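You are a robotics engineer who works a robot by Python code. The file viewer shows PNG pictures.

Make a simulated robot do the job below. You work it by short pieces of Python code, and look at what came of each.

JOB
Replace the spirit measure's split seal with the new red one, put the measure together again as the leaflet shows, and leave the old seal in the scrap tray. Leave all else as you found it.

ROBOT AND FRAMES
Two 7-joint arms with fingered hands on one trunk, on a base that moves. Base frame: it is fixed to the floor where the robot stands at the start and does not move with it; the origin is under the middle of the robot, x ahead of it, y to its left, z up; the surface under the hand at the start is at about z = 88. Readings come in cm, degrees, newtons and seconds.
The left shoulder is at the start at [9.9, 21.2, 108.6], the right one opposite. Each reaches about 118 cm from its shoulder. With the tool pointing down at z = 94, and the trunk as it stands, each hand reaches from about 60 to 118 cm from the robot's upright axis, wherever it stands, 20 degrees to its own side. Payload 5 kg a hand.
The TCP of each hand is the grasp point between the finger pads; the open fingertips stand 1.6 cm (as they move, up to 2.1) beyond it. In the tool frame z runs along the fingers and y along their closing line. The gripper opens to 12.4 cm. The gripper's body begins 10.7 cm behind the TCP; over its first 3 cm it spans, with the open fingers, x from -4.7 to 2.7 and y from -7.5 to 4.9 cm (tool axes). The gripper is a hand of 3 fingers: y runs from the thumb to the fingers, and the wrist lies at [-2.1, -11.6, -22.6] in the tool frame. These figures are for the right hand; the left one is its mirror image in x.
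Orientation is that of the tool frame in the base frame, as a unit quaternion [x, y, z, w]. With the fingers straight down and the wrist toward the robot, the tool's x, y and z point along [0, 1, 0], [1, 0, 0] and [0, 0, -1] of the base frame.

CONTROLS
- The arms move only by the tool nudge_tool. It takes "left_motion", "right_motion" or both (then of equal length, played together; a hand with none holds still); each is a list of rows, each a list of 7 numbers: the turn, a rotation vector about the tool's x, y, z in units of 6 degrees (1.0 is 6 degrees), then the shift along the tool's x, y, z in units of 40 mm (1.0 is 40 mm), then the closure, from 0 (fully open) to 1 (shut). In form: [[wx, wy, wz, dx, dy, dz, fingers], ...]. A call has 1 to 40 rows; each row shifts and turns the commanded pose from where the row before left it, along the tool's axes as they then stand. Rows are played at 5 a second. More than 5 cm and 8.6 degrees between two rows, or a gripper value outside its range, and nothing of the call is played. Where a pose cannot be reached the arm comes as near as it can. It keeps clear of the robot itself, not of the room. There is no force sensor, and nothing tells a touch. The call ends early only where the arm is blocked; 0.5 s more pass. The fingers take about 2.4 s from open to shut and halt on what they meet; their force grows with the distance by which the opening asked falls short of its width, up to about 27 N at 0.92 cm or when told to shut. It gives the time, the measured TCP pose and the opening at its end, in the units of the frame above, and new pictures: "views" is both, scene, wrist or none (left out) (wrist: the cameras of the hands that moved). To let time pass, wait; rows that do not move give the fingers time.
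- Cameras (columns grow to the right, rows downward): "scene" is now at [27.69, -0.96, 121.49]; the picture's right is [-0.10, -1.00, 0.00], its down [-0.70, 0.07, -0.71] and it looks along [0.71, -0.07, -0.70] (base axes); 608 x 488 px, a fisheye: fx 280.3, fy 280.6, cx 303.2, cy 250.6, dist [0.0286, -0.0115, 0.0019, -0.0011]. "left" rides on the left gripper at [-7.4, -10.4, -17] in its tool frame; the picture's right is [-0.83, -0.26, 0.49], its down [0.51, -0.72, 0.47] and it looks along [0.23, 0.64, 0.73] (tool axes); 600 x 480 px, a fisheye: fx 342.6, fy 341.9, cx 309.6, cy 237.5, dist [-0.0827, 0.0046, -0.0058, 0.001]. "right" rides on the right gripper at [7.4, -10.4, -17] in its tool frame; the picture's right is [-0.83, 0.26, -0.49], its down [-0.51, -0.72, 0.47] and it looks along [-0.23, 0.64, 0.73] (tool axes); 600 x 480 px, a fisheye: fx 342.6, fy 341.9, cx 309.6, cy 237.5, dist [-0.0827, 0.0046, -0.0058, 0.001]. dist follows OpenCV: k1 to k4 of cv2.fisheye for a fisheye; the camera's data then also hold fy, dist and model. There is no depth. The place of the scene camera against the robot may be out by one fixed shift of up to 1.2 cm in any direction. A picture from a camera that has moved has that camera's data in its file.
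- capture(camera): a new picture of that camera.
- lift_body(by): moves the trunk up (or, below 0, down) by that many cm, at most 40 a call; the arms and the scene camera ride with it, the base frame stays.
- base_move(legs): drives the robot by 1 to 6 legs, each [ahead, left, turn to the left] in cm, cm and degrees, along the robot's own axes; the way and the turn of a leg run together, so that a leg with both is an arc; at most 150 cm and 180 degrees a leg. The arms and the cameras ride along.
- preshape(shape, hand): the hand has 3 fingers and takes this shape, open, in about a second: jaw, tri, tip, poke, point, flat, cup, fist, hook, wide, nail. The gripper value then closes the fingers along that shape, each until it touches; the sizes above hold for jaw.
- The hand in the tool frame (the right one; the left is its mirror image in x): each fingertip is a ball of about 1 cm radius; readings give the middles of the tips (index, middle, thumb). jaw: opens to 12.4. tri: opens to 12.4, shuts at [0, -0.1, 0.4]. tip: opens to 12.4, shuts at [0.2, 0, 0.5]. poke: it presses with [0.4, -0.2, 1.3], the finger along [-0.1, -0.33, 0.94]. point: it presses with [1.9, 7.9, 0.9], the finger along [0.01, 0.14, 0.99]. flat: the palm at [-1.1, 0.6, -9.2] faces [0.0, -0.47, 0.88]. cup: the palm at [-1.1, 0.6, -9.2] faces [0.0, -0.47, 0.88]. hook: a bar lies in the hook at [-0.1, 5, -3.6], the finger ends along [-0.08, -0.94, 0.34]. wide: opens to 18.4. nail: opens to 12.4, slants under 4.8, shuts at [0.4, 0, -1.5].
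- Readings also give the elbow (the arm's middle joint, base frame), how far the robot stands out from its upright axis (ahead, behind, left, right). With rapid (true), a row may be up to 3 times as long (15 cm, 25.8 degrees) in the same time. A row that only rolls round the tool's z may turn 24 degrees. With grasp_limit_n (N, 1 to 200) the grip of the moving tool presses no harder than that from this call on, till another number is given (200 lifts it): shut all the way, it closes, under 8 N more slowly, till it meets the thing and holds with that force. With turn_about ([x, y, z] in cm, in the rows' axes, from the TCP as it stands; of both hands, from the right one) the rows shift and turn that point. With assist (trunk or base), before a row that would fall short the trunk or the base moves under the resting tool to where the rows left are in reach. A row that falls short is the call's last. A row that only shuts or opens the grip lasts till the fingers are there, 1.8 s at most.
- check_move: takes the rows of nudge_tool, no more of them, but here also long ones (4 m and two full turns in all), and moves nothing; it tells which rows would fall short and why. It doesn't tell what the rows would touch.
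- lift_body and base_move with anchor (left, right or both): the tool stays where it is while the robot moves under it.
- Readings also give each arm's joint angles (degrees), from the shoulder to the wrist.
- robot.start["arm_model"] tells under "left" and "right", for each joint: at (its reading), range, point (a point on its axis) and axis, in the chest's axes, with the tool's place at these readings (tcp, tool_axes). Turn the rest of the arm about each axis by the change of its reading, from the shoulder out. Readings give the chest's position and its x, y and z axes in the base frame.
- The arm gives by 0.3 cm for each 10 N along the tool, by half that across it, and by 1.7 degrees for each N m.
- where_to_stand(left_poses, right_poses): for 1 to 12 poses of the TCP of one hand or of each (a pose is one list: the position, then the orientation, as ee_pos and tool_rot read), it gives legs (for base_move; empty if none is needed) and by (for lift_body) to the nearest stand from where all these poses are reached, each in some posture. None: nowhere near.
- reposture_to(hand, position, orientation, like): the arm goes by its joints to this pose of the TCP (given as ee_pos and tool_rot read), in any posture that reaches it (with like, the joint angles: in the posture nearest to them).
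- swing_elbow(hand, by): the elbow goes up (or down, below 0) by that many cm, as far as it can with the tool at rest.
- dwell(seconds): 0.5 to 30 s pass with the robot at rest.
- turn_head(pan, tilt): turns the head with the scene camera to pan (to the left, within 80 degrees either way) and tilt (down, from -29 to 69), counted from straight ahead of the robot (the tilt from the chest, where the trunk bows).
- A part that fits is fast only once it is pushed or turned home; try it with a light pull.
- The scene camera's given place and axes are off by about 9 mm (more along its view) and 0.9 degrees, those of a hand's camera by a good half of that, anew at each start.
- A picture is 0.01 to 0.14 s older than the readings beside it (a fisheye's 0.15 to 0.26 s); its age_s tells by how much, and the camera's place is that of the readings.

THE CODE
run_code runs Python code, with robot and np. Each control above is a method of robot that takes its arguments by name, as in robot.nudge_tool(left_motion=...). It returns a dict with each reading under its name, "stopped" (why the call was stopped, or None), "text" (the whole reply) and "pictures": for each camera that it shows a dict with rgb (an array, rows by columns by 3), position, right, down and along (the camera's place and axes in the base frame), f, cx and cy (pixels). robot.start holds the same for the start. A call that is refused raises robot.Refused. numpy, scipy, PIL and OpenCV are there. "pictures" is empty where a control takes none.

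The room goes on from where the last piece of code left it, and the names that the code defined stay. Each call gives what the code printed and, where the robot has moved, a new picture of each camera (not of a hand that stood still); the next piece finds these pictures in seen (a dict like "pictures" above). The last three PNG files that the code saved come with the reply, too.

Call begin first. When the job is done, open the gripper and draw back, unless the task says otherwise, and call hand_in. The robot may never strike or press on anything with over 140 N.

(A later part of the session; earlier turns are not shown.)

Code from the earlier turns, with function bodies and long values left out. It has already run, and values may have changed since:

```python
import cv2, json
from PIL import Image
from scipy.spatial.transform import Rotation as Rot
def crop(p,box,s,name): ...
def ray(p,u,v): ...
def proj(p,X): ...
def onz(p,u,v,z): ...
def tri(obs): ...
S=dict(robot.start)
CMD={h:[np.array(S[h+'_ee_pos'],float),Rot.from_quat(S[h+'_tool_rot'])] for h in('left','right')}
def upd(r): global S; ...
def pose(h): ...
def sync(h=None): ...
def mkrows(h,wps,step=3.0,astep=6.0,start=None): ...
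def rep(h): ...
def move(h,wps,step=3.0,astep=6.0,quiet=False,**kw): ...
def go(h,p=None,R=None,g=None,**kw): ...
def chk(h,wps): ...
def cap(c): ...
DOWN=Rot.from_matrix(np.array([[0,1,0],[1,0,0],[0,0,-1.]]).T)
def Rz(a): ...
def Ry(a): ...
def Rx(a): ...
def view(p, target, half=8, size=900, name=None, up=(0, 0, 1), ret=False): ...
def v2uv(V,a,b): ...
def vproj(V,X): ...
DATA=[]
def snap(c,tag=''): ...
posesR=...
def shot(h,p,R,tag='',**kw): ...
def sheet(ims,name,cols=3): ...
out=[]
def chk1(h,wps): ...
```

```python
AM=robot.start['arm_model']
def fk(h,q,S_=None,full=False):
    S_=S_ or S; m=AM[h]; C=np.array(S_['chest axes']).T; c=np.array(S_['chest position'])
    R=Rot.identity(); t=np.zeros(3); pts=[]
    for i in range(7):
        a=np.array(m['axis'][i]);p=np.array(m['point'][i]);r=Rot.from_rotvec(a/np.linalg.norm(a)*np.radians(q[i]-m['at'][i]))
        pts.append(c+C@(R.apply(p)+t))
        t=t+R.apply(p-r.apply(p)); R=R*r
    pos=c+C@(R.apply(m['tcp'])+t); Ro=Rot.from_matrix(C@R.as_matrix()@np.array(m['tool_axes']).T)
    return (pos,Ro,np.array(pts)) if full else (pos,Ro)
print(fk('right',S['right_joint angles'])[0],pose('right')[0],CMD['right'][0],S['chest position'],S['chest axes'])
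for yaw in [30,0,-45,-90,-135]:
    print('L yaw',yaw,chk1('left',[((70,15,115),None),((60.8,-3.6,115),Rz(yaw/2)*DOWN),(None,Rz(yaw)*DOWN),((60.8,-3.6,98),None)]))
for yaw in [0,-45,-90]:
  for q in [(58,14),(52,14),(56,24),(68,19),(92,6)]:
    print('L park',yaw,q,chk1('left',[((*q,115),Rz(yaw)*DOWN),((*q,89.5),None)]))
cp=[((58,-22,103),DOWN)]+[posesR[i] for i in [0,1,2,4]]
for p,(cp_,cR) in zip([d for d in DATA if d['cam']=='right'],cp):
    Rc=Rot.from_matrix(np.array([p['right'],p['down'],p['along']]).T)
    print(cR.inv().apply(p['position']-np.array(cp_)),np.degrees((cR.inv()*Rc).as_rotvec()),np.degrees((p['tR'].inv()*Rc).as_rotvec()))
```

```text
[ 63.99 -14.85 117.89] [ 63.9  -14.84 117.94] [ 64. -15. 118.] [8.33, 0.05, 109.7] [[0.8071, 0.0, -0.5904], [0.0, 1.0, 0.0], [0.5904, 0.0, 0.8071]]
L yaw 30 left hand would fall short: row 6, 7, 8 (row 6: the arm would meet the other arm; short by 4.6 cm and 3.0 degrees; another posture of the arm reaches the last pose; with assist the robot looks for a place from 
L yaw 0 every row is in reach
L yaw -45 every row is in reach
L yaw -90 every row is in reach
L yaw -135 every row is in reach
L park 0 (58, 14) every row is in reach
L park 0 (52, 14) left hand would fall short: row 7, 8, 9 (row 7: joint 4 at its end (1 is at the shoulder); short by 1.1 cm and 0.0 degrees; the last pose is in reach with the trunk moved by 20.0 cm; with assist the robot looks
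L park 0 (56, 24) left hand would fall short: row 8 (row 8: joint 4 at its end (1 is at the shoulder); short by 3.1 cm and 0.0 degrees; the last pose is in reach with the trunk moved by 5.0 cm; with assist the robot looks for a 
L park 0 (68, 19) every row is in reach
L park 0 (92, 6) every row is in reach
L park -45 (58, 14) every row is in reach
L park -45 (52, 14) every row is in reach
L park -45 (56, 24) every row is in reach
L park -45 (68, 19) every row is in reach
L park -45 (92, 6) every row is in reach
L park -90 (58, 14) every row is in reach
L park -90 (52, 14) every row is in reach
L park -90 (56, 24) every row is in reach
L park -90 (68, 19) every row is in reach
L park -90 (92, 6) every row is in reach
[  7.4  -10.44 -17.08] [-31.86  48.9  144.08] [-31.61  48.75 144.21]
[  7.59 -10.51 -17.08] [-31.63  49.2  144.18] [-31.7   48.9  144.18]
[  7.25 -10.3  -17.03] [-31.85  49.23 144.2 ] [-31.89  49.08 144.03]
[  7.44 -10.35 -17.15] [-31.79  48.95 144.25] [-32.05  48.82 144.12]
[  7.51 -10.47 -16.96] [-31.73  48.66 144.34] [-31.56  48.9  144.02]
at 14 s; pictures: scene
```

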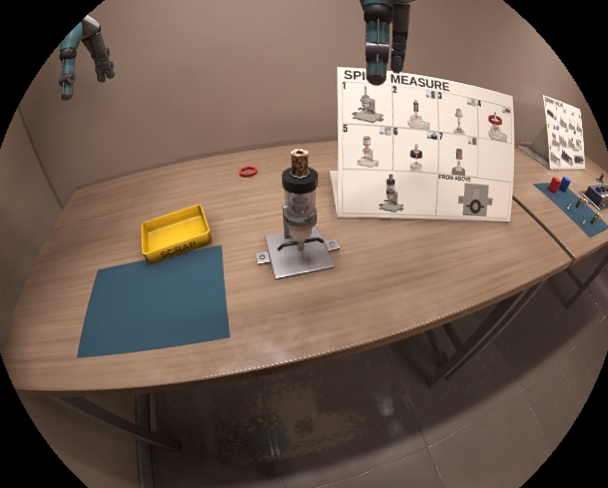

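```python
o=[shot('right',(60,-36,108),Rz(45)*DOWN,quiet=True)]
posesL=[((70,14,116),Rz(0)*DOWN),((62,10,113),Rz(-30)*DOWN),((66,6,115),Rz(-70)*DOWN),((68,-1,116),Rz(-110)*DOWN),((60.8,-3.6,114),Rz(-82)*DOWN)]
for p,R in posesL:
    o.append(shot('left',p,R,quiet=True)); print(S['left_joint angles'],S['chest position'])
sheet(o,'a.png',3)
```

```text
right pos [ 60.16 -36.01 108.26] err [ 0.16 -0.01  0.26] roterr [-0.06  0.15 -0.18] w 12.39 stop None t 17.4
left pos [ 70.09  14.04 116.04] err [0.09 0.04 0.04] roterr [0. 0. 0.] w 12.33 stop None t 19.9
[137.6, 45.1, -64.9, 112.4, 75.8, -102.4, 61.9] [8.25, -0.07, 109.95]
left pos [ 62.14  10.14 113.06] err [0.14 0.14 0.06] roterr [-0.1  -0.06  0.1 ] w 12.33 stop None t 22.0
[133.0, 49.0, -59.6, 121.7, 87.1, -90.7, 43.2] [8.31, 0.03, 109.67]
left pos [ 65.88   5.92 115.01] err [-0.12 -0.08  0.01] roterr [-0.4   0.28 -0.08] w 12.33 stop None t 24.5
[127.9, 40.4, -54.7, 105.3, 103.4, -87.4, -0.6] [8.33, 0.02, 109.84]
left pos [ 67.88  -1.02 115.78] err [-0.12 -0.02 -0.22] roterr [-0.09  0.13  0.08] w 12.33 stop None t 26.9
[127.2, 24.7, -52.9, 87.1, 115.8, -99.4, -36.3] [8.34, 0.03, 109.8]
left pos [ 60.79  -3.66 114.21] err [-0.01 -0.06  0.21] roterr [-0.11 -0.01  0.15] w 12.33 stop None t 28.9
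[128.3, 32.0, -56.1, 108.1, 104.9, -85.2, -0.9] [8.28, 0.02, 109.88]
at 29 s; pictures: scene, right, left, a.png
```

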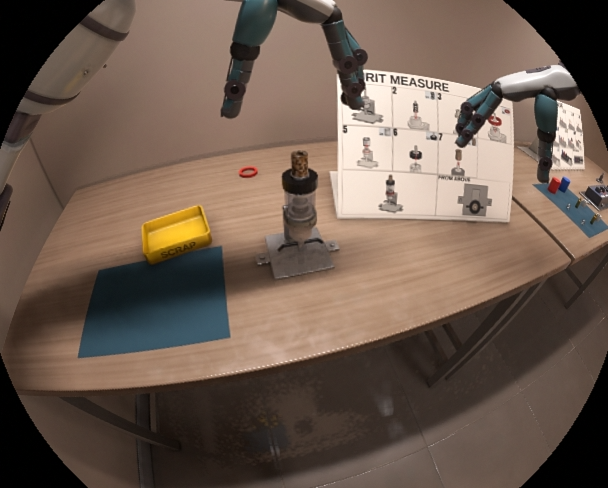

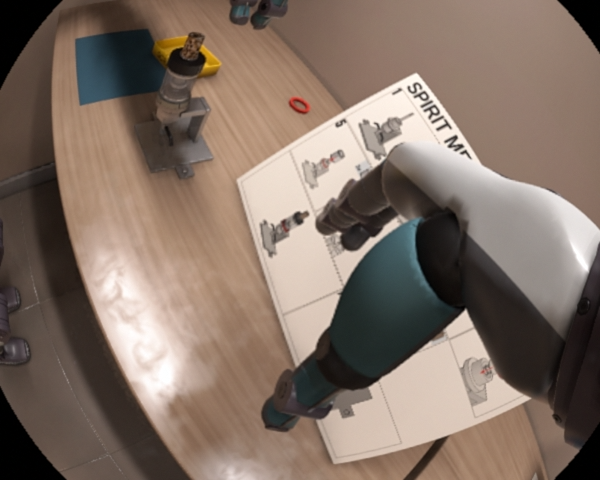

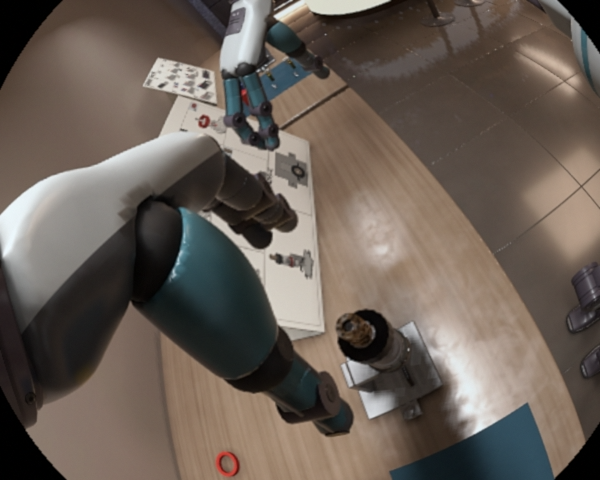

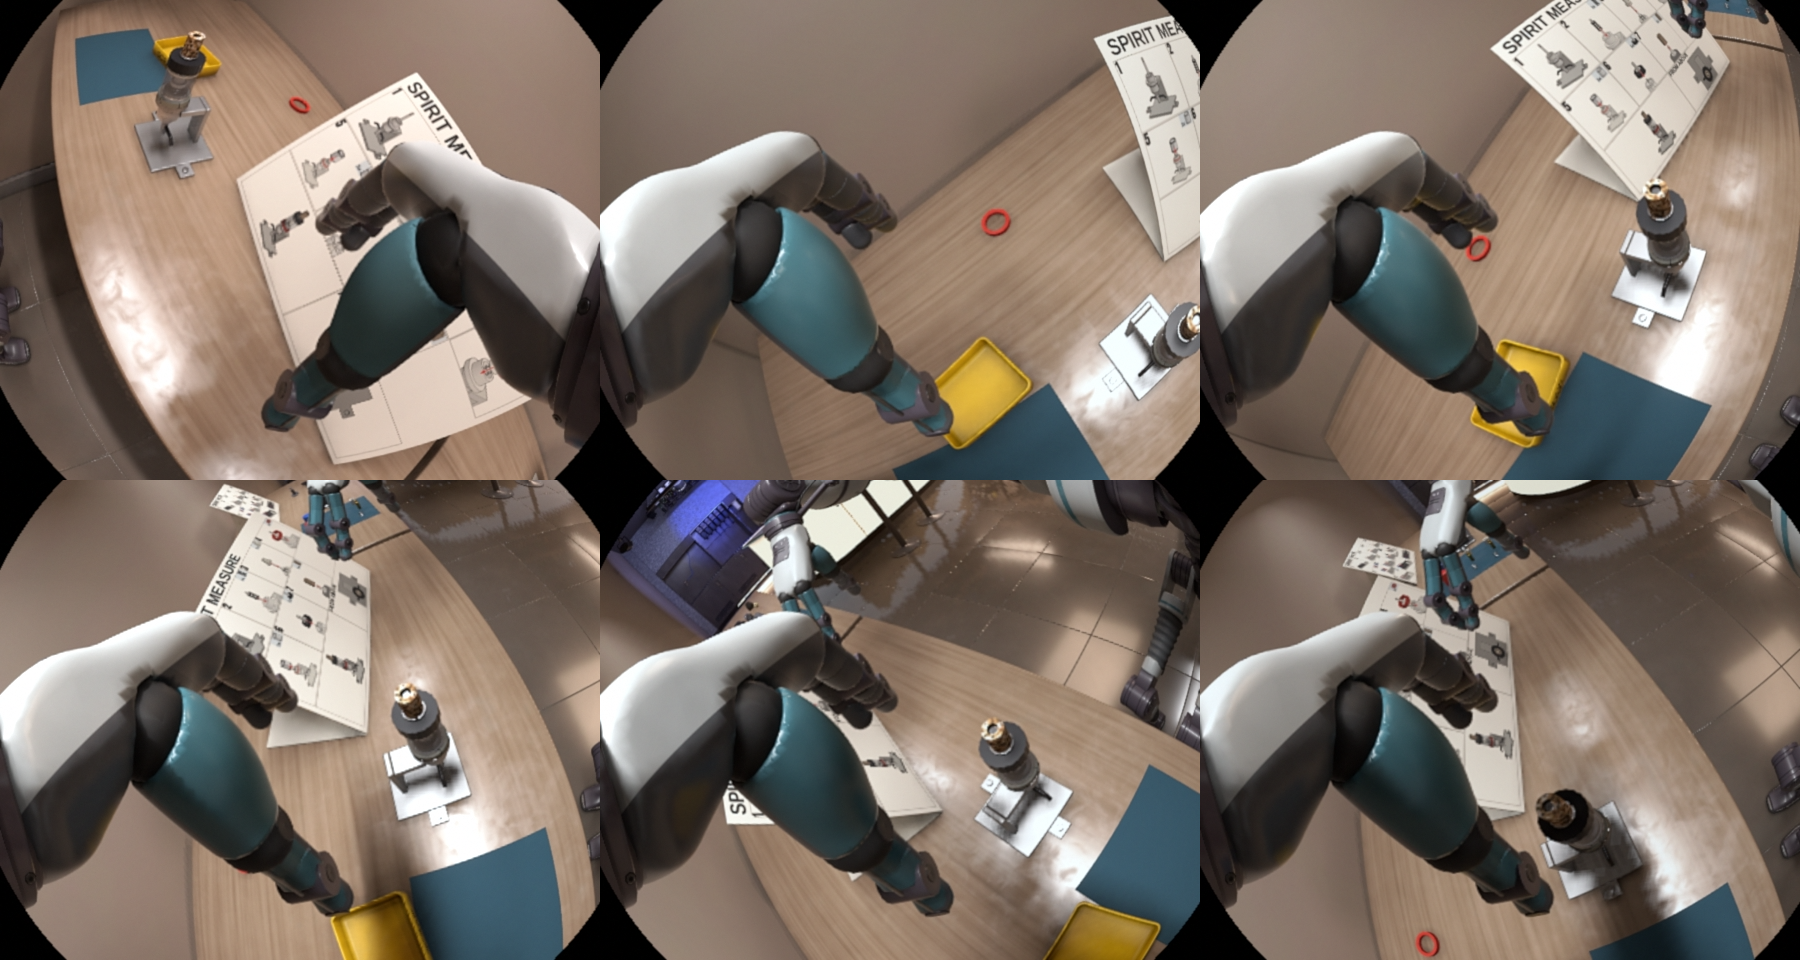

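```python
from scipy.optimize import least_squares
OBS={0:dict(ring=(179,70.5),cork=(112,93),sR=(160,251),sL=(65,205),FL=(55,247),FR=(132,286),BR=(166,206),m3=(50,153),lBL=(210,211),lTL=(371,6)),
1:dict(ring=(248.5,171.5),cork=(301,152.7),sR=(333,244),sL=(263,257),FL=(276,278),FR=(335,267),m1=(80,356),m2=(231,337),m3=(223,246),m4=(98,270),lTL=(338,68),lBL=(337.5,217)),
2:dict(ring=(282,155),cork=(192,182),sR=(202,298),sL=(146,229),FL=(124,256),FR=(170,311),BR=(222,269),m3=(149,180),m2=(49,240),m1=(8,131),m4=(88,92),lBL=(256,289)),
3:dict(cork=(204,242),sR=(190,351),FL=(152,274),FR=(154,341),BR=(226,341),m3=(216,230),m2=(104,218),m1=(130,109),m4=(215,122),lBL=(242,375),lTL=(474,347)),
4:dict(ring=(154.5,193),cork=(139,268),sR=(164,361),sL=(83,322),FL=(80,359),FR=(149,388),BR=(165,323),m3=(57,272),m2=(14,381),lBL=(199,327),lTL=(318,150)),
5:dict(ring=(94,181),cork=(136,376),sR=(173,371),FL=(105,410),FR=(172,407),BR=(159,335),BL=(94,335),m3=(46,335),m2=(71,464),lBL=(189,321),lTL=(265,112)),
6:dict(ring=(299,105),cork=(196,36),sR=(185,171),FL=(135,125),FR=(151,172),BR=(213,158),m2=(80,104),m1=(75,39),m4=(148,29),lBL=(237,180),lTL=(416,73)),
7:dict(ring=(396,222),cork=(594,319),sL=(512,381),BL=(500,345),BR=(551,294),FL=(540,400),m3=(450,384),lBL=(566,261),lTL=(494,38)),
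8:dict(ring=(278,248),cork=(456,189),sL=(443,317),BL=(412,292),FL=(485,319),FR=(506,250),BR=(425,231),m3=(383,352),m2=(511,406),lTL=(291,48),lBL=(440,200)),
9:dict(cork=(406,213),sL=(440,337),BL=(397,341),FL=(471,320),FR=(455,253),m3=(410,398),m2=(546,348),lBL=(367,255)),
10:dict(cork=(392,248),sL=(460,347),sR=(392,302),BL=(427,376),FL=(477,313),BR=(374,337),m3=(476,409),m2=(549,285),lBL=(341,331)),
11:dict(ring=(227,464),cork=(347,325),sL=(412,411),BL=(370,419),FL=(442,385),FR=(413,322),m3=(391,471),m2=(529,404),lBL=(324,333))}
def camR(p): return Rot.from_matrix(np.array([p['right'],p['down'],p['along']]).T)
def adj(p,d):
    R=camR(p); q=dict(p); q['position']=np.array(p['position'])+R.apply(d[:3]); Mx=(R*Rot.from_rotvec(np.radians(d[3:]))).as_matrix()
    q['right'],q['down'],q['along']=Mx.T; return q
names=sorted({n for o in OBS.values() for n in o})
X0=np.array([tri([(DATA[i],*o[n]) for i,o in OBS.items() if n in o])[0] for n in names])
cams=['left','right','scene'];NI=len(OBS)
def unpack(x): return x[:18].reshape(3,6),x[18:18+6*NI].reshape(NI,6),x[18+6*NI:].reshape(-1,3)
def res(x):
    he,dp,X=unpack(x);r=[]
    for i,o in OBS.items():
        q=adj(DATA[i],he[cams.index(DATA[i]['cam'])]+dp[i])
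        r.append(((proj(q,X[[names.index(n) for n in o]])-(np.array(list(o.values()))-.3))/0.7).ravel())
    r.append((dp/np.array([.06,.06,.06,.12,.12,.12])).ravel()); r.append((he/0.6).ravel())
    return np.concatenate(r)
sol=least_squares(res,np.r_[np.zeros(18+6*NI),X0.ravel()],loss='soft_l1')
he,dp,X=unpack(sol.x);print(he);print(dp)
LM=dict(zip(names,X))
for n in names: print(n,LM[n])
rr=res(sol.x);print(np.sqrt(np.mean(rr**2)),np.abs(rr).max())
C=np.linalg.inv(sol.jac.T@sol.jac);print(np.sqrt(np.diag(C))[:18].reshape(3,6), np.sqrt(np.diag(C))[18+6*NI:].reshape(-1,3)[names.index('cork')])
```

```text
[[ 0.46  0.34  0.34  0.42 -0.3   0.07]
 [-0.07 -0.06 -0.54  0.07  0.48  0.1 ]
 [-0.08 -0.99 -0.35 -0.27  0.3   0.53]]
[[-0.06 -0.02 -0.01  0.    0.02 -0.  ]
 [-0.   -0.01 -0.   -0.01  0.01  0.02]
 [ 0.01  0.02 -0.06 -0.04 -0.02 -0.08]
 [-0.01 -0.01  0.03  0.   -0.04 -0.05]
 [-0.01  0.02  0.   -0.02 -0.02  0.11]
 [ 0.02 -0.01  0.02  0.01  0.01 -0.  ]
 [ 0.04 -0.   -0.01  0.06  0.07  0.04]
 [-0.01 -0.02 -0.01  0.01 -0.06 -0.03]
 [ 0.01  0.02 -0.01 -0.08  0.1   0.04]
 [-0.   -0.01  0.02  0.15 -0.01 -0.02]
 [ 0.01  0.01  0.   -0.04  0.02 -0.08]
 [-0.    0.01 -0.    0.01 -0.05  0.09]]
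BL [66.81  1.84 88.85]
BR [68.21 -7.73 88.91]
FL [56.68  0.33 88.44]
FR [58.18 -9.32 88.53]
cork [ 60.22  -4.04 107.58]
lBL [ 70.86 -12.33  88.7 ]
lTL [ 85.72 -13.88 114.68]
m1 [43.3  32.24 88.43]
m2 [47.01  7.24 88.25]
m3 [65.51 10.01 88.38]
m4 [61.89 35.9  88.03]
ring [91.88  6.33 88.72]
sL [61.23  2.4  88.79]
sR [63.15 -9.84 88.66]
1.5669064291074015 21.160232972992503
[[0.2  0.2  0.28 0.18 0.19 0.18]
 [0.19 0.2  0.26 0.16 0.16 0.17]
 [0.22 0.35 0.31 0.3  0.28 0.24]] [0.06 0.07 0.36]
at 29 s; pictures: none, as the robot has not moved
```

```python
def camq(i): return adj(DATA[i],he[cams.index(DATA[i]['cam'])]+dp[i])
for i,o in OBS.items():
    for n in o:
        e=proj(camq(i),LM[n])[0]-np.array(o[n])+.3
        if np.linalg.norm(e)>1.5: print(i,n,e)
def ortho(p,c,half,size,ex=(0,-1,0),ey=(-1,0,0)):
    g=(np.arange(size)-size/2+.5)/(size/2)*half
    X=np.array(c)+g[None,:,None]*np.array(ex)+g[:,None,None]*np.array(ey)
    uv=proj(p,X.reshape(-1,3)).reshape(size,size,2).astype(np.float32)
    return cv2.remap(p['rgb'],uv[...,0],uv[...,1],cv2.INTER_CUBIC)
def cross(im):
    im=im.copy();h=im.shape[0]//2; cv2.line(im,(h-6,h),(h+6,h),(0,255,0));cv2.line(im,(h,h-6),(h,h+6),(0,255,0));return im
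sheet([cross(ortho(camq(i),LM['cork'],2,200)) for i in OBS]+[cross(ortho(camq(i),LM['ring'],3,200)) for i in OBS],'a.png',6)
sheet([cross(ortho(camq(i),(62.4,-3.7,88.6),9,400)) for i in OBS],'b.png',4)
```

```text
0 cork [-1.49 -0.25]
2 FR [-0.6   2.59]
4 cork [0.78 1.64]
4 FL [ 0.43 -1.57]
7 cork [2.97 0.02]
7 BL [-0.11 -2.03]
7 FL [-1.5   0.57]
7 lBL [-1.53 -0.26]
8 BL [-0.34  1.81]
8 FL [-3.54  1.17]
8 BR [14.81  0.06]
9 BL [ 1.42 -1.02]
9 FL [ 0.38 -4.39]
9 FR [-4.03  0.11]
10 sR [-1.43  1.08]
10 FL [-4.33 -1.2 ]
at 29 s; pictures: a.png, b.png
```

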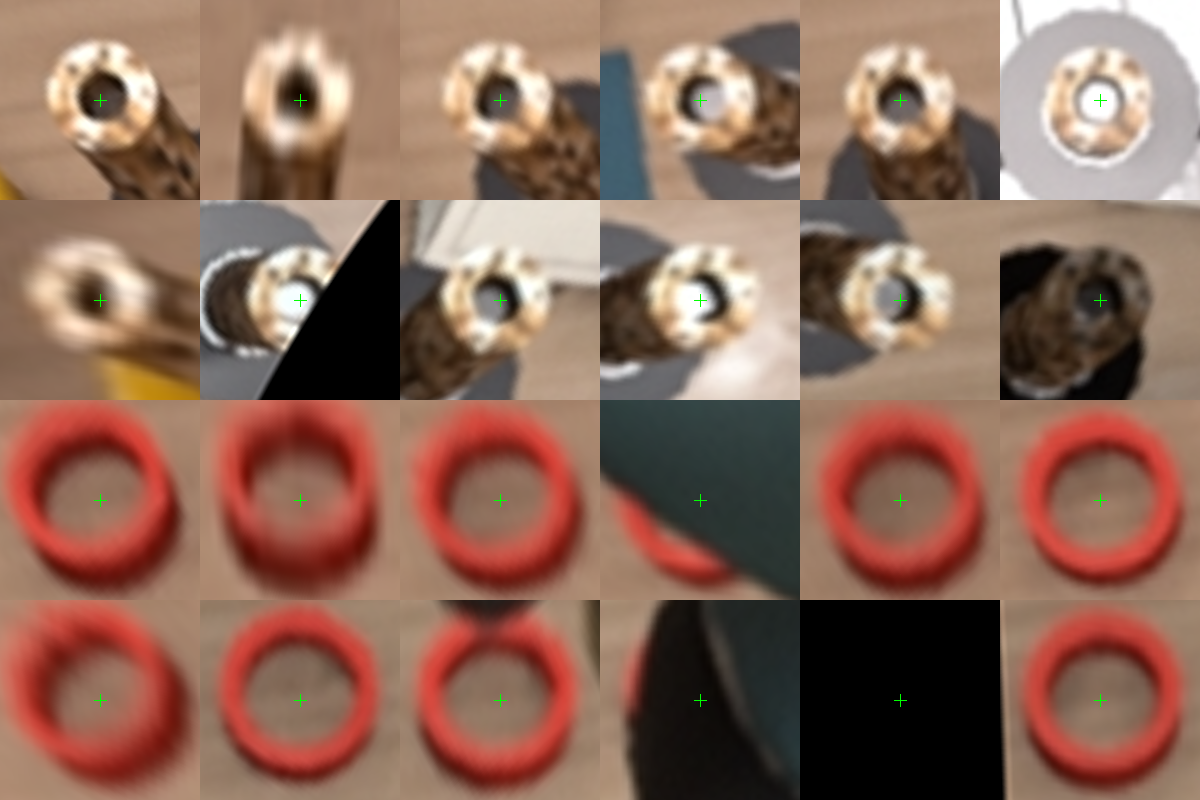

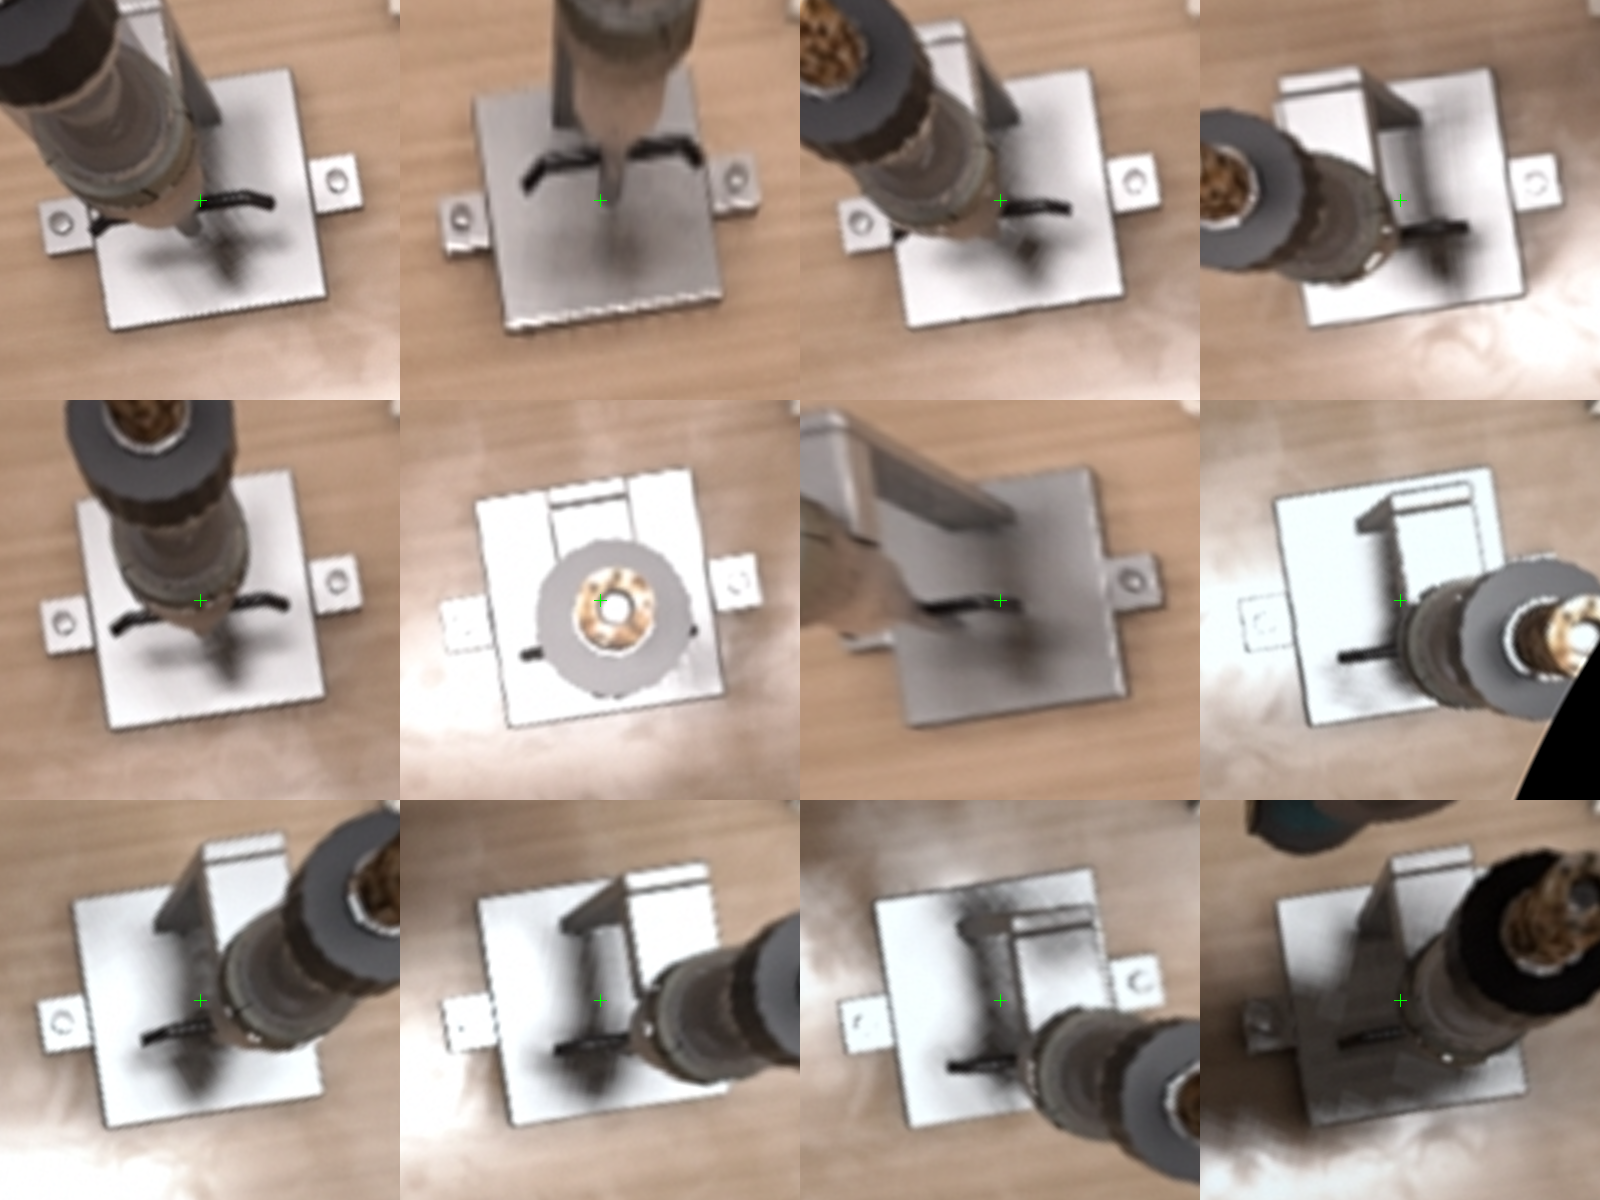

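```python
def o2uv(i,c,half,size,a,b,ex=(0,-1,0),ey=(-1,0,0)):
    s=half/(size/2); return proj(camq(i),np.array(c)+(a-size/2+.5)*s*np.array(ex)+(b-size/2+.5)*s*np.array(ey))[0]
PL={0:dict(FL=(110,329),FR=(325,296),BR=(290,69),sL=(61,222),sR=(338,181)),1:dict(FL=(106,328),FR=(320,295),BL=(75,99),sL=(61,219),sR=(337,179)),
2:dict(FL=(109,327),FR=(324,295),BR=(289,69),sL=(61,222),sR=(336,181)),3:dict(FL=(110,326),FR=(325,294),BR=(291,69),sR=(336,182)),
4:dict(FL=(111,328),FR=(325,295),BR=(290,69),BL=(77,101),sL=(63,223),sR=(337,182)),5:dict(FL=(110,327),FR=(324,294),BR=(290,68),BL=(76,100),sR=(337,182)),
6:dict(FL=(109,325),FR=(326,293),BR=(290,68),sR=(334,181)),7:dict(FL=(110,326),BL=(76,99),BR=(291,68),sL=(64,224)),8:dict(FL=(107,328),FR=(323,295),BL=(73,101),sL=(62,222)),
9:dict(FL=(112,326),BL=(78,99)),10:dict(FL=(110,327),BL=(76,100),BR=(291,68),sR=(338,181),sL=(62,222)),11:dict(FL=(112,325),FR=(327,292),BL=(77,101))}
CK=[(103,97),(97,94),(98,97),(101,98),(100,99),(98,101),(90,97),(103,101),(96,99),(103,97),(98,98),(97,99)]
RG={0:(94,95),1:(99,97),2:(98,94),4:(102,97),5:(101,97),6:(100,90),7:(99,92),8:(99,96),11:(103,95)}
O2={i:{n:o2uv(i,(62.4,-3.7,88.6),9,400,*ab) for n,ab in PL[i].items()} for i in OBS}
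for i in OBS:
    O2[i]['cork']=o2uv(i,LM['cork'],2,200,*CK[i])
    if i in RG: O2[i]['ring']=o2uv(i,LM['ring'],3,200,*RG[i])
ims=[]
exL=np.array([-0.1,-0.995,0]);eyL=LM['lBL']-LM['lTL'];eyL/=np.linalg.norm(eyL)
for n in ['m1','m2','m3','m4']: ims+=[cross(ortho(camq(i),LM[n],2,120)) for i in OBS]
for n in ['lBL','lTL']: ims+=[cross(ortho(camq(i),LM[n],2,120,exL,eyL)) for i in OBS]
sheet(ims,'a.png',12)
```

```text
at 29 s; pictures: a.png
```

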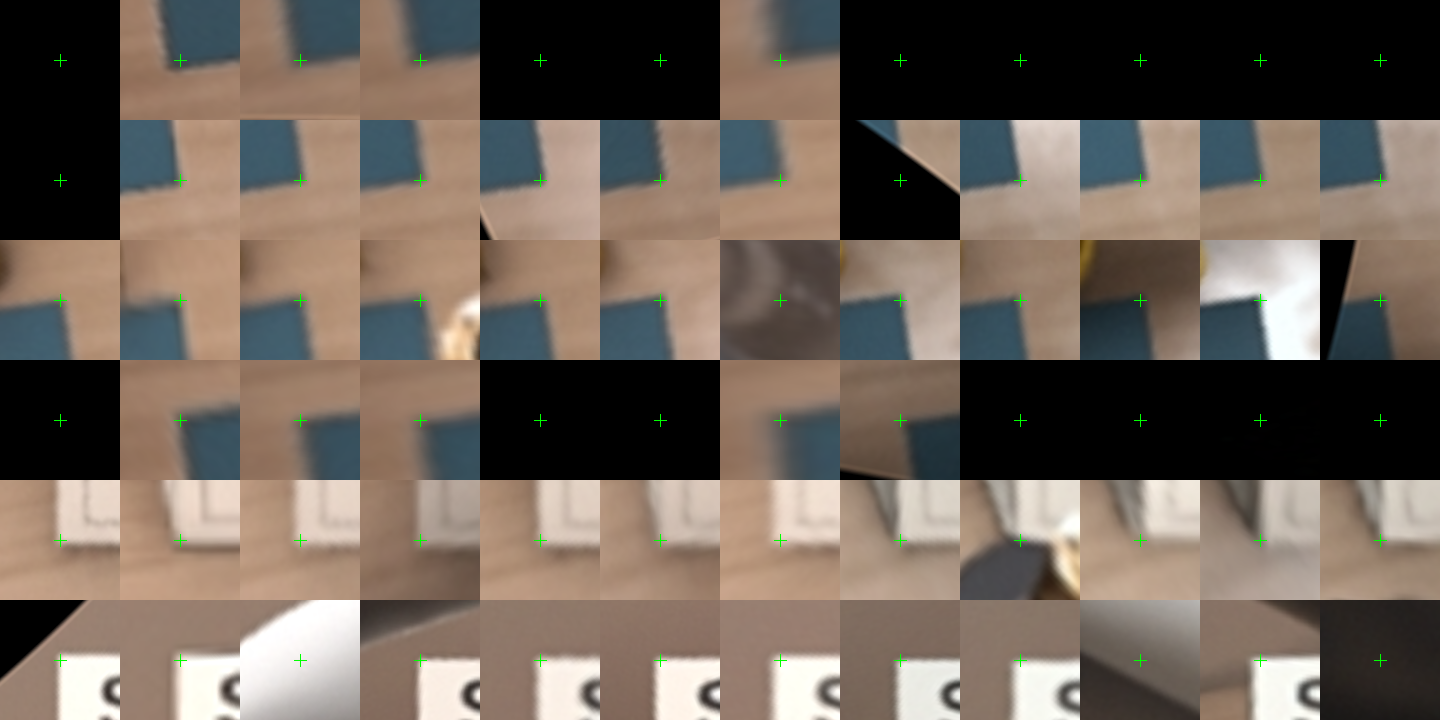

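```python
CL=dict(m1={1:(48,69),2:(50,64),3:(52,60),6:(52,62)},m2={1:(62,65),2:(64,65),3:(66,62),4:(66,64),5:(64,64),6:(68,63),8:(61,63),9:(69,60),10:(64,62),11:(67,60)},
m3={0:(63,59),1:(61,60),2:(64,60),3:(66,60),4:(65,61),5:(65,59),7:(61,55),8:(60,57),9:(65,59),10:(62,56),11:(65,58)},m4={1:(57,54),2:(58,60),3:(58,60),6:(53,60),7:(65,63)})
for n,d in CL.items():
    for i,ab in d.items(): O2[i][n]=o2uv(i,LM[n],2,120,*ab)
for n,d in dict(lBL={0:(57,64),2:(54,66),4:(58,64),5:(59,66),6:(54,66)},lTL={0:(58,55),3:(58,58),4:(56,55),5:(55,57),6:(56,55),7:(56,58),8:(54,58),10:(52,58)}).items():
    for i,ab in d.items(): O2[i][n]=o2uv(i,LM[n],2,120,*ab,exL,eyL)
def res2(x):
    he,dp,X=unpack(x);r=[]
    for i,o in O2.items():
        q=adj(DATA[i],he[cams.index(DATA[i]['cam'])]+dp[i])
        r.append(((proj(q,X[[names.index(n) for n in o]])-np.array(list(o.values())))/0.35).ravel())
    r.append((dp/np.array([.07,.07,.07,.13,.13,.13])).ravel()); r.append((he/np.array([.35,.35,.4,.4,.4,.4])/np.array([[1],[1],[1.8]])).ravel())
    for g in (['m1','m2','m3','m4'],['FL','FR','BL','BR']):
        z=X[[names.index(n) for n in g],2]; r.append((z-z.mean())/0.02)
    return np.concatenate(r)
sol=least_squares(res2,sol.x,loss='soft_l1')
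he,dp,X=unpack(sol.x);print(he);print(dp)
LM=dict(zip(names,X))
for n in names: print(n,LM[n])
rr=res2(sol.x);print(np.sqrt(np.mean(rr**2)),np.abs(rr).max())
C=np.linalg.inv(sol.jac.T@sol.jac);print(np.sqrt(np.diag(C))[:18].reshape(3,6), np.sqrt(np.diag(C))[18+6*NI:].reshape(-1,3)[names.index('cork')])
def cal(p,c=None): return adj(p,he[cams.index(c or p['cam'])])
def side(p,ax,z0,z1,hw=4,ppc=40,circ=(),grid=True):
    # picture laid on the vertical plane through axis ax that faces the camera
    o=np.array(p['position']);n=np.array([ax[0]-o[0],ax[1]-o[1],0]);n/=np.linalg.norm(n);ex=np.array([n[1],-n[0],0])
    W=int(2*hw*ppc);H=int((z1-z0)*ppc)
    X=np.array([ax[0],ax[1],z1])+((np.arange(W)-W/2+.5)/ppc)[None,:,None]*ex-((np.arange(H)+.5)/ppc)[:,None,None]*np.array([0,0,1.])
    uv=proj(p,X.reshape(-1,3)).reshape(H,W,2).astype(np.float32)
    im=cv2.remap(p['rgb'],uv[...,0],uv[...,1],cv2.INTER_CUBIC)
    im=(255*(im/255.)**0.75).astype(np.uint8)
    def pj(Y):
        d=Y-o;k=((np.array([ax[0],ax[1],0])-o)@n)/(d@n);Z=o+d*k[:,None]
        return np.stack([(Z-np.array([ax[0],ax[1],0]))@ex*ppc+W/2-.5,(z1-Z[:,2])*ppc-.5],-1)
    if grid:
        for z in range(int(np.ceil(z0)),int(z1)+1):
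            y=int((z1-z)*ppc);cv2.line(im,(0,y),(10,y),(255,255,0));cv2.putText(im,str(z),(12,y+4),0,.4,(255,255,0))
    for c in circ:
        cx,cy=(ax[0],ax[1]) if len(c)==2 else c[2:4]
        t=np.linspace(0,2*np.pi,49)[:-1];Y=np.stack([cx+c[1]*np.cos(t),cy+c[1]*np.sin(t),c[0]+0*t],-1)
        for a,b in pj(Y): cv2.circle(im,(int(round(a)),int(round(b))),1,(0,255,0),-1)
    return im
AX=LM['cork'][:2].copy()
sheet([side(camq(i),AX,92,110,4,45) for i in (0,1,6,8)],'a.png',4)
```

```text
[[ 0.33  0.21  0.38  0.26 -0.05  0.16]
 [-0.07 -0.15 -0.49 -0.09  0.45  0.09]
 [-0.03 -1.06 -0.31 -0.41  0.34  0.48]]
[[-0.19 -0.07 -0.02 -0.06  0.18 -0.05]
 [-0.   -0.01 -0.   -0.01  0.01  0.01]
 [-0.    0.05 -0.05 -0.05  0.   -0.06]
 [ 0.   -0.01  0.    0.05 -0.06 -0.05]
 [-0.01  0.02  0.02 -0.02 -0.03  0.13]
 [ 0.04  0.    0.04  0.    0.    0.02]
 [ 0.05 -0.01 -0.    0.07  0.01  0.05]
 [-0.02  0.    0.06  0.03 -0.04  0.03]
 [ 0.1   0.02 -0.02 -0.02 -0.02 -0.03]
 [-0.   -0.01 -0.01  0.06  0.02  0.07]
 [ 0.01  0.02  0.01  0.01 -0.02 -0.1 ]
 [-0.04 -0.02 -0.02 -0.06  0.05  0.04]]
BL [66.86  1.86 88.53]
BR [68.27 -7.79 88.54]
FL [56.64  0.35 88.54]
FR [58.11 -9.33 88.54]
cork [ 60.24  -4.05 107.61]
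lBL [ 70.66 -12.25  88.66]
lTL [ 85.76 -13.77 114.7 ]
m1 [43.16 32.81 88.13]
m2 [46.87  7.1  88.13]
m3 [65.61  9.93 88.14]
m4 [61.82 35.65 88.14]
ring [92.03  6.28 88.59]
sL [61.32  2.44 88.7 ]
sR [63.16 -9.89 88.69]
0.5673567029949284 2.7535356965422912
[[0.15 0.14 0.21 0.13 0.12 0.14]
 [0.15 0.15 0.2  0.11 0.12 0.14]
 [0.15 0.25 0.23 0.22 0.21 0.19]] [0.05 0.06 0.27]
at 29 s; pictures: a.png
```

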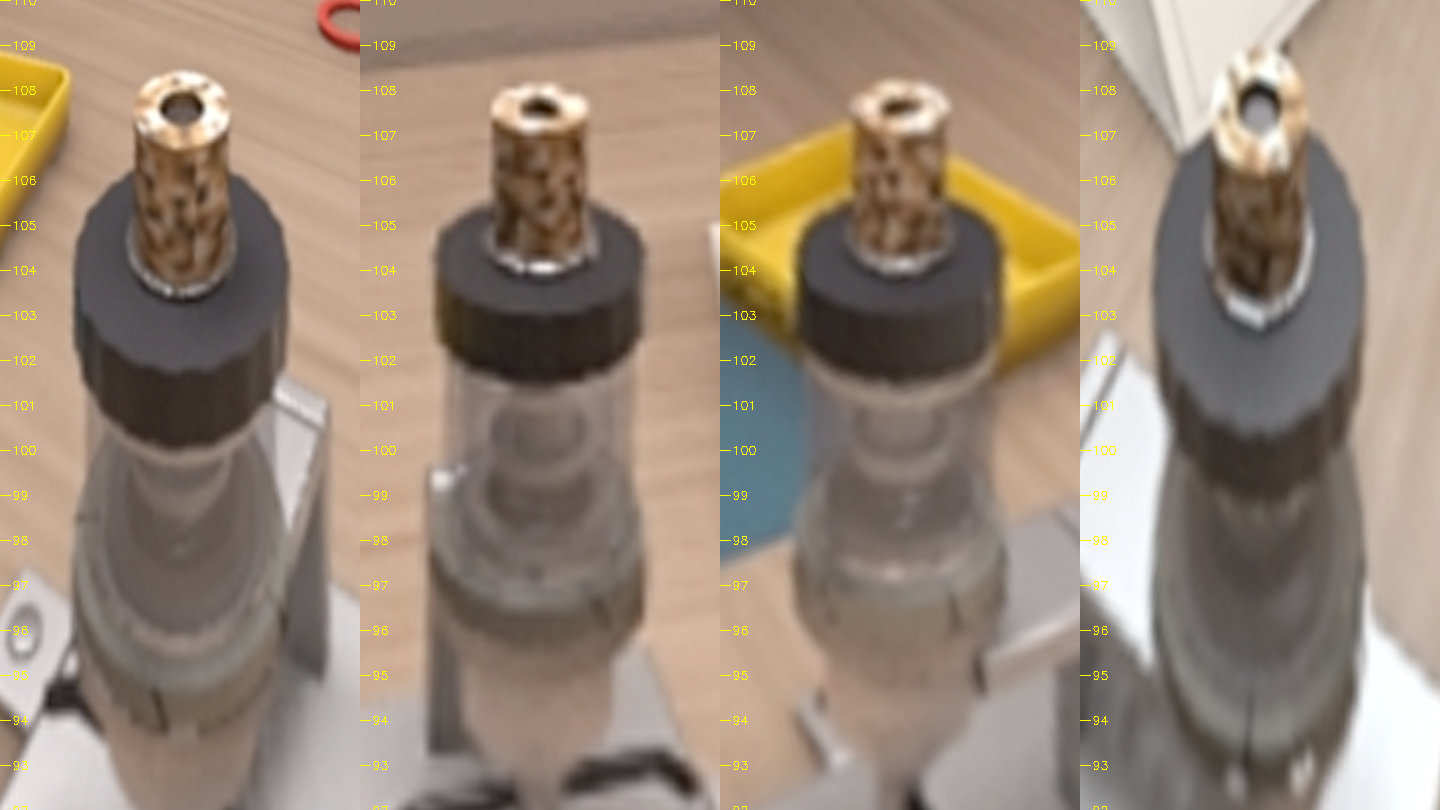

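```python
def fakecam(h,p,R):
    d=[x for x in DATA if x['cam']==h][-1]; q=dict(d)
    off=np.array([7.4 if h=='right' else -7.4,-10.4,-17]); Rc=R*d['tR'].inv()*camR(d)
    q['position']=np.array(p)+R.apply(off); q['right'],q['down'],q['along']=Rc.as_matrix().T; return q
for p,yaw,pit in [((61.5,-21,95),55,25),((62,-21,96),60,25),((62,-22,96),62,30),((61,-20,95),50,30)]:
    R=Rz(yaw)*Ry(-pit)*DOWN;q=fakecam('right',p,R)
    print(p,yaw,pit,q['position'],proj(q,[[*AX,112],[*AX,104],[*AX,97]]).round().tolist(),chk1('right',[((58,-32,104),R),(p,R)]))
```

```text
(61.5, -21, 95) 55 25 [ 45.91 -30.36 106.01] [[326.0, 9.0], [274.0, 78.0], [233.0, 142.0]] every row is in reach
(62, -21, 96) 60 25 [ 47.29 -31.68 107.01] [[327.0, 22.0], [276.0, 91.0], [236.0, 154.0]] every row is in reach
(62, -22, 96) 62 30 [ 47.25 -33.98 105.52] [[318.0, 37.0], [271.0, 102.0], [232.0, 162.0]] every row is in reach
(61, -20, 95) 50 30 [ 44.08 -28.65 104.52] [[318.0, 17.0], [265.0, 87.0], [223.0, 154.0]] every row is in reach
at 29 s; pictures: scene
```

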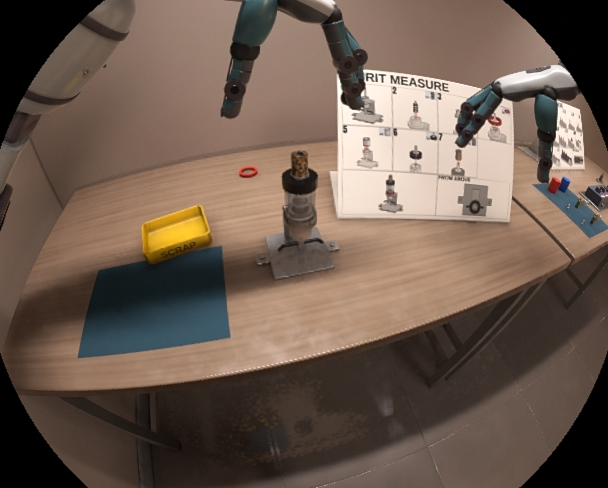

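```python
upd(robot.preshape(shape='fist',hand='right'))
RO=Rz(60)*Ry(-30)*DOWN
move('right',[((58,-32,104),RO),((61.5,-20,96),RO)])
print(S['right_joint angles'],S['right_elbow'])
upd(robot.preshape(shape='tri',hand='left')); print(S['left_fingertips'],S['left_gripper_width'])
go('left',None,None,0.7); upd(robot.dwell(seconds=0.6)); print(S['left_fingertips'],S['left_gripper_width'])
pr=snap('right');ps=snap('scene');pl=snap('left')
sheet([side(cal(p),AX,92,117,5,40) for p in (pr,ps)],'a.png',2)
```

```text
right pos [ 61.75 -19.81  95.89] err [ 0.25  0.19 -0.11] roterr [ 0.08  0.3  -0.26] w 0.0 stop None t 33.2
[-8.4, 99.9, 42.6, 128.4, 132.5, -22.1, -42.1] [19.18, -67.9, 114.07]
[[-1.23, 7.04, 0.42], [1.17, 7.1, 0.44], [0.01, -7.27, 0.27]] 12.22
left pos [ 60.76  -3.81 114.22] err [-0.04 -0.21  0.22] roterr [-0.11 -0.01  0.15] w 3.67 stop None t 36.4
[[-1.21, 2.83, 0.51], [1.26, 2.91, 0.45], [0.0, -3.03, 0.4]] 3.67
at 37 s; pictures: scene, right, left, a.png
```

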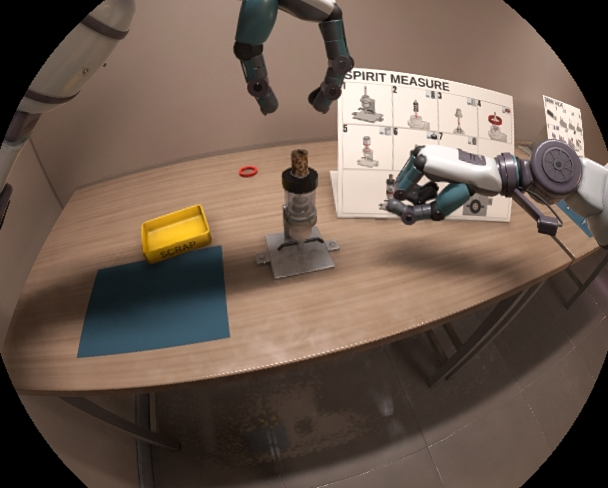

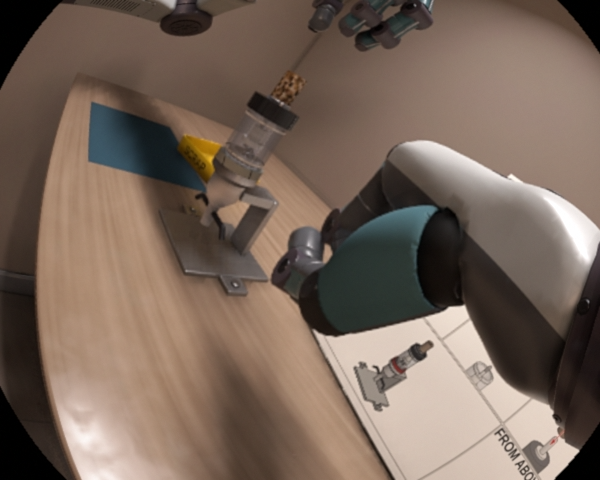

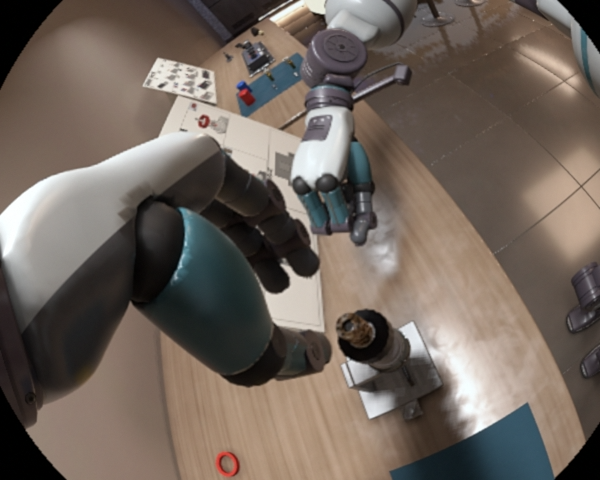

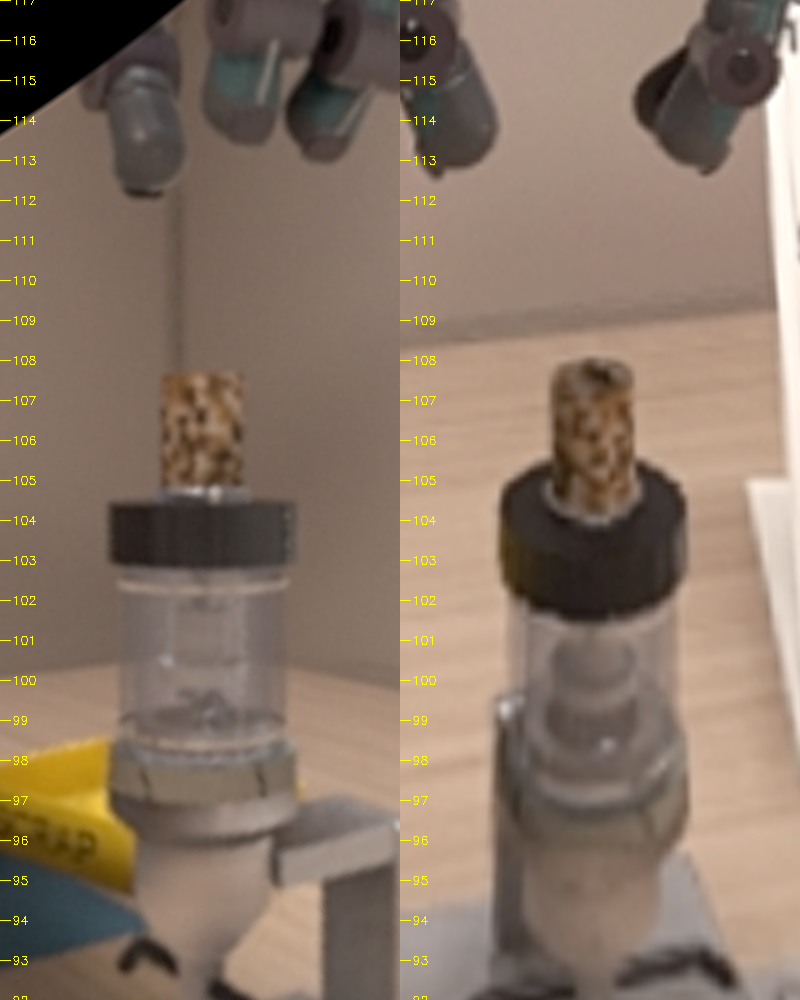

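```python
REF=dict(r=pr,s=ps)
RW=Rz(-82)*DOWN
def tips(h='left'):
    p,R=CMD[h]; return p+R.apply(np.array(S[h+'_fingertips']))
def look(z0=96,z1=112,circ=(),ax=None,hw=5,ppc=45,name='a.png'):
    global pr,ps,pl
    ax=AX if ax is None else ax
    pr=snap('right');ps=snap('scene');pl=snap('left')
    sheet([side(cal(p),ax,z0,z1,hw,ppc,circ) for p in (pr,ps,pl)],name,3)
def st():
    print('tips',S['left_fingertips'],'w',S['left_gripper_width'])
def wait(t=0.6): upd(robot.dwell(seconds=t))
go('left',(*AX,111),RW,0.65); go('left',(*AX,106.9),step=1.0); wait(); st(); rep('left')
look(100,114)
print(tips())
```

```text
left pos [ 60.2   -4.1  111.06] err [-0.04 -0.05  0.06] roterr [0.   0.   0.15] w 4.18 stop None t 37.8
left pos [ 60.27  -4.12 106.93] err [ 0.03 -0.07  0.03] roterr [-0.11 -0.01  0.15] w 4.18 stop None t 39.0
tips [[-1.15, 3.07, 0.49], [1.19, 3.1, 0.58], [0.05, -3.21, 0.37]] w 4.18
left pos [ 60.31  -4.09 107.09] err [ 0.07 -0.04  0.19] roterr [-0.11 -0.12  0.15] w 4.18 stop None t 39.6
[[ 59.52  -7.25 106.41]
 [ 61.85  -6.95 106.32]
 [ 59.84  -0.86 106.53]]
at 40 s; pictures: scene, left, a.png
```

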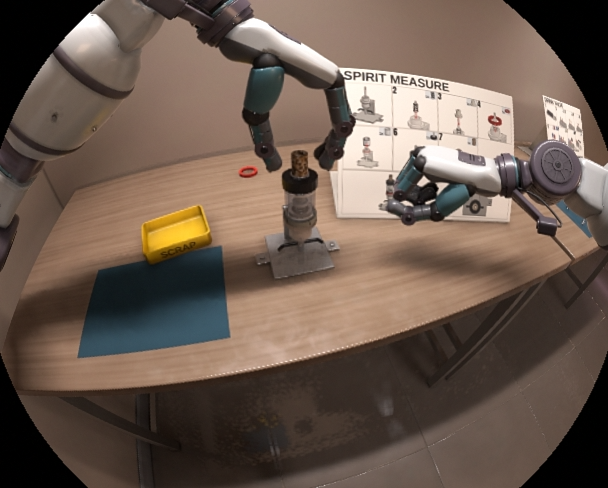

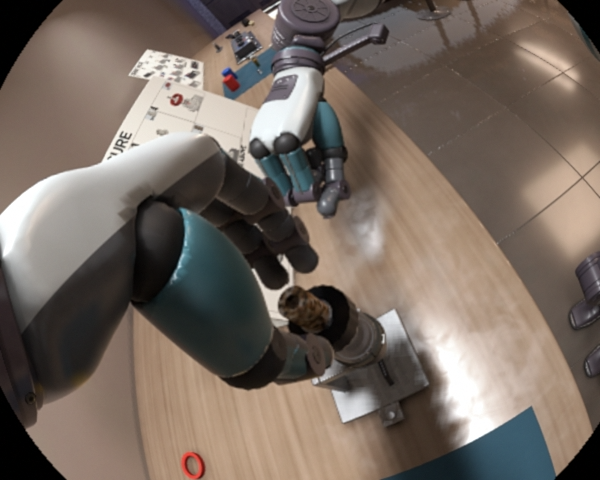

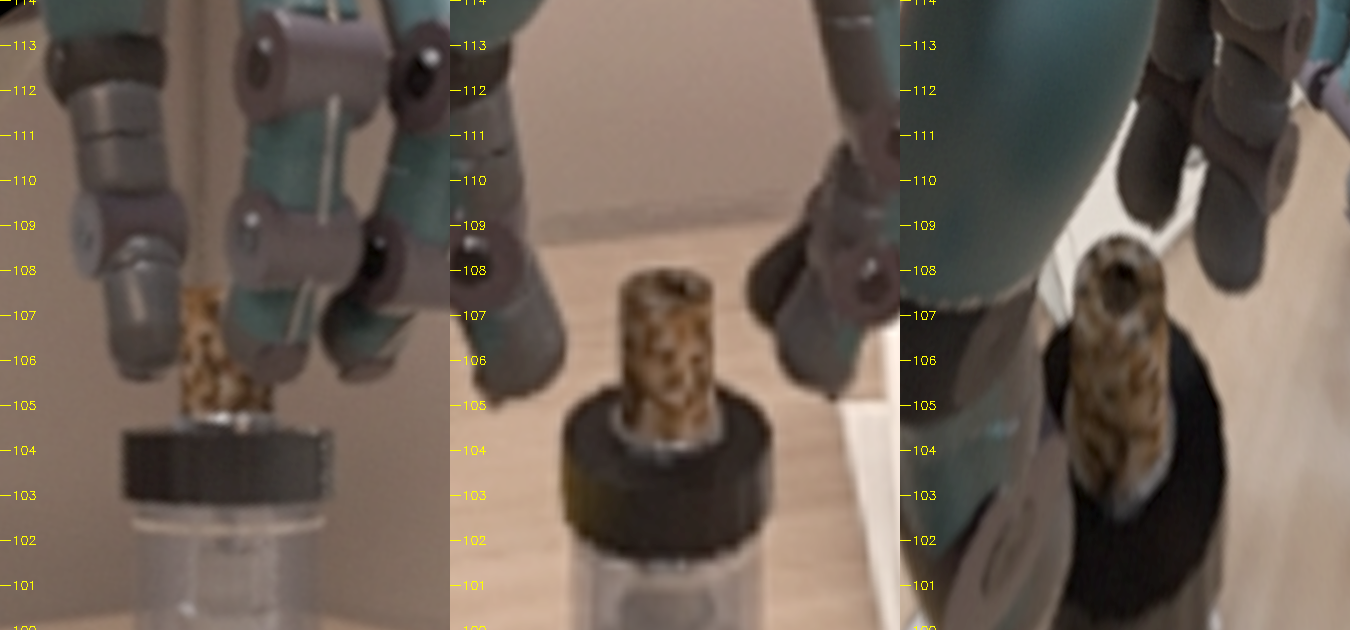

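```python
def sidepj(p,ax,z0,z1,hw,ppc):
    o=np.array(p['position']);n=np.array([ax[0]-o[0],ax[1]-o[1],0]);n/=np.linalg.norm(n);ex=np.array([n[1],-n[0],0]);W=int(2*hw*ppc)
    def pj(Y):
        d=np.atleast_2d(Y)-o;k=((np.array([ax[0],ax[1],0])-o)@n)/(d@n);Z=o+d*k[:,None]
        return np.stack([(Z-np.array([ax[0],ax[1],0]))@ex*ppc+W/2-.5,(z1-Z[:,2])*ppc-.5],-1)
    return pj
def drawtips(im,p,pj,T,r=1.0):
    for c in T:
        d=c-p['position'];d/=np.linalg.norm(d);a=np.cross(d,[0,0,1.]);a/=np.linalg.norm(a);b=np.cross(d,a)
        t=np.linspace(0,2*np.pi,25)[:-1,None]
        for u,v in pj(c+r*(np.cos(t)*a+np.sin(t)*b)): cv2.circle(im,(int(round(u)),int(round(v))),1,(0,255,255),-1)
def look(z0=96,z1=112,circ=(),ax=None,hw=5,ppc=45,name='a.png',tp=False,new=True):
    global pr,ps,pl
    ax=AX if ax is None else ax
    if new: pr=snap('right');ps=snap('scene');pl=snap('left')
    ims=[]
    for p in (pr,ps,pl):
        q=cal(p);im=side(q,ax,z0,z1,hw,ppc,circ)
        if tp: drawtips(im,q,sidepj(q,ax,z0,z1,hw,ppc),tips())
        ims.append(im)
    sheet(ims,name,3)
look(101,111,tp=True,new=False,ppc=55,circ=[(107.65,1.07),(104.45,2.35)])
```

```text
at 40 s; pictures: a.png
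```

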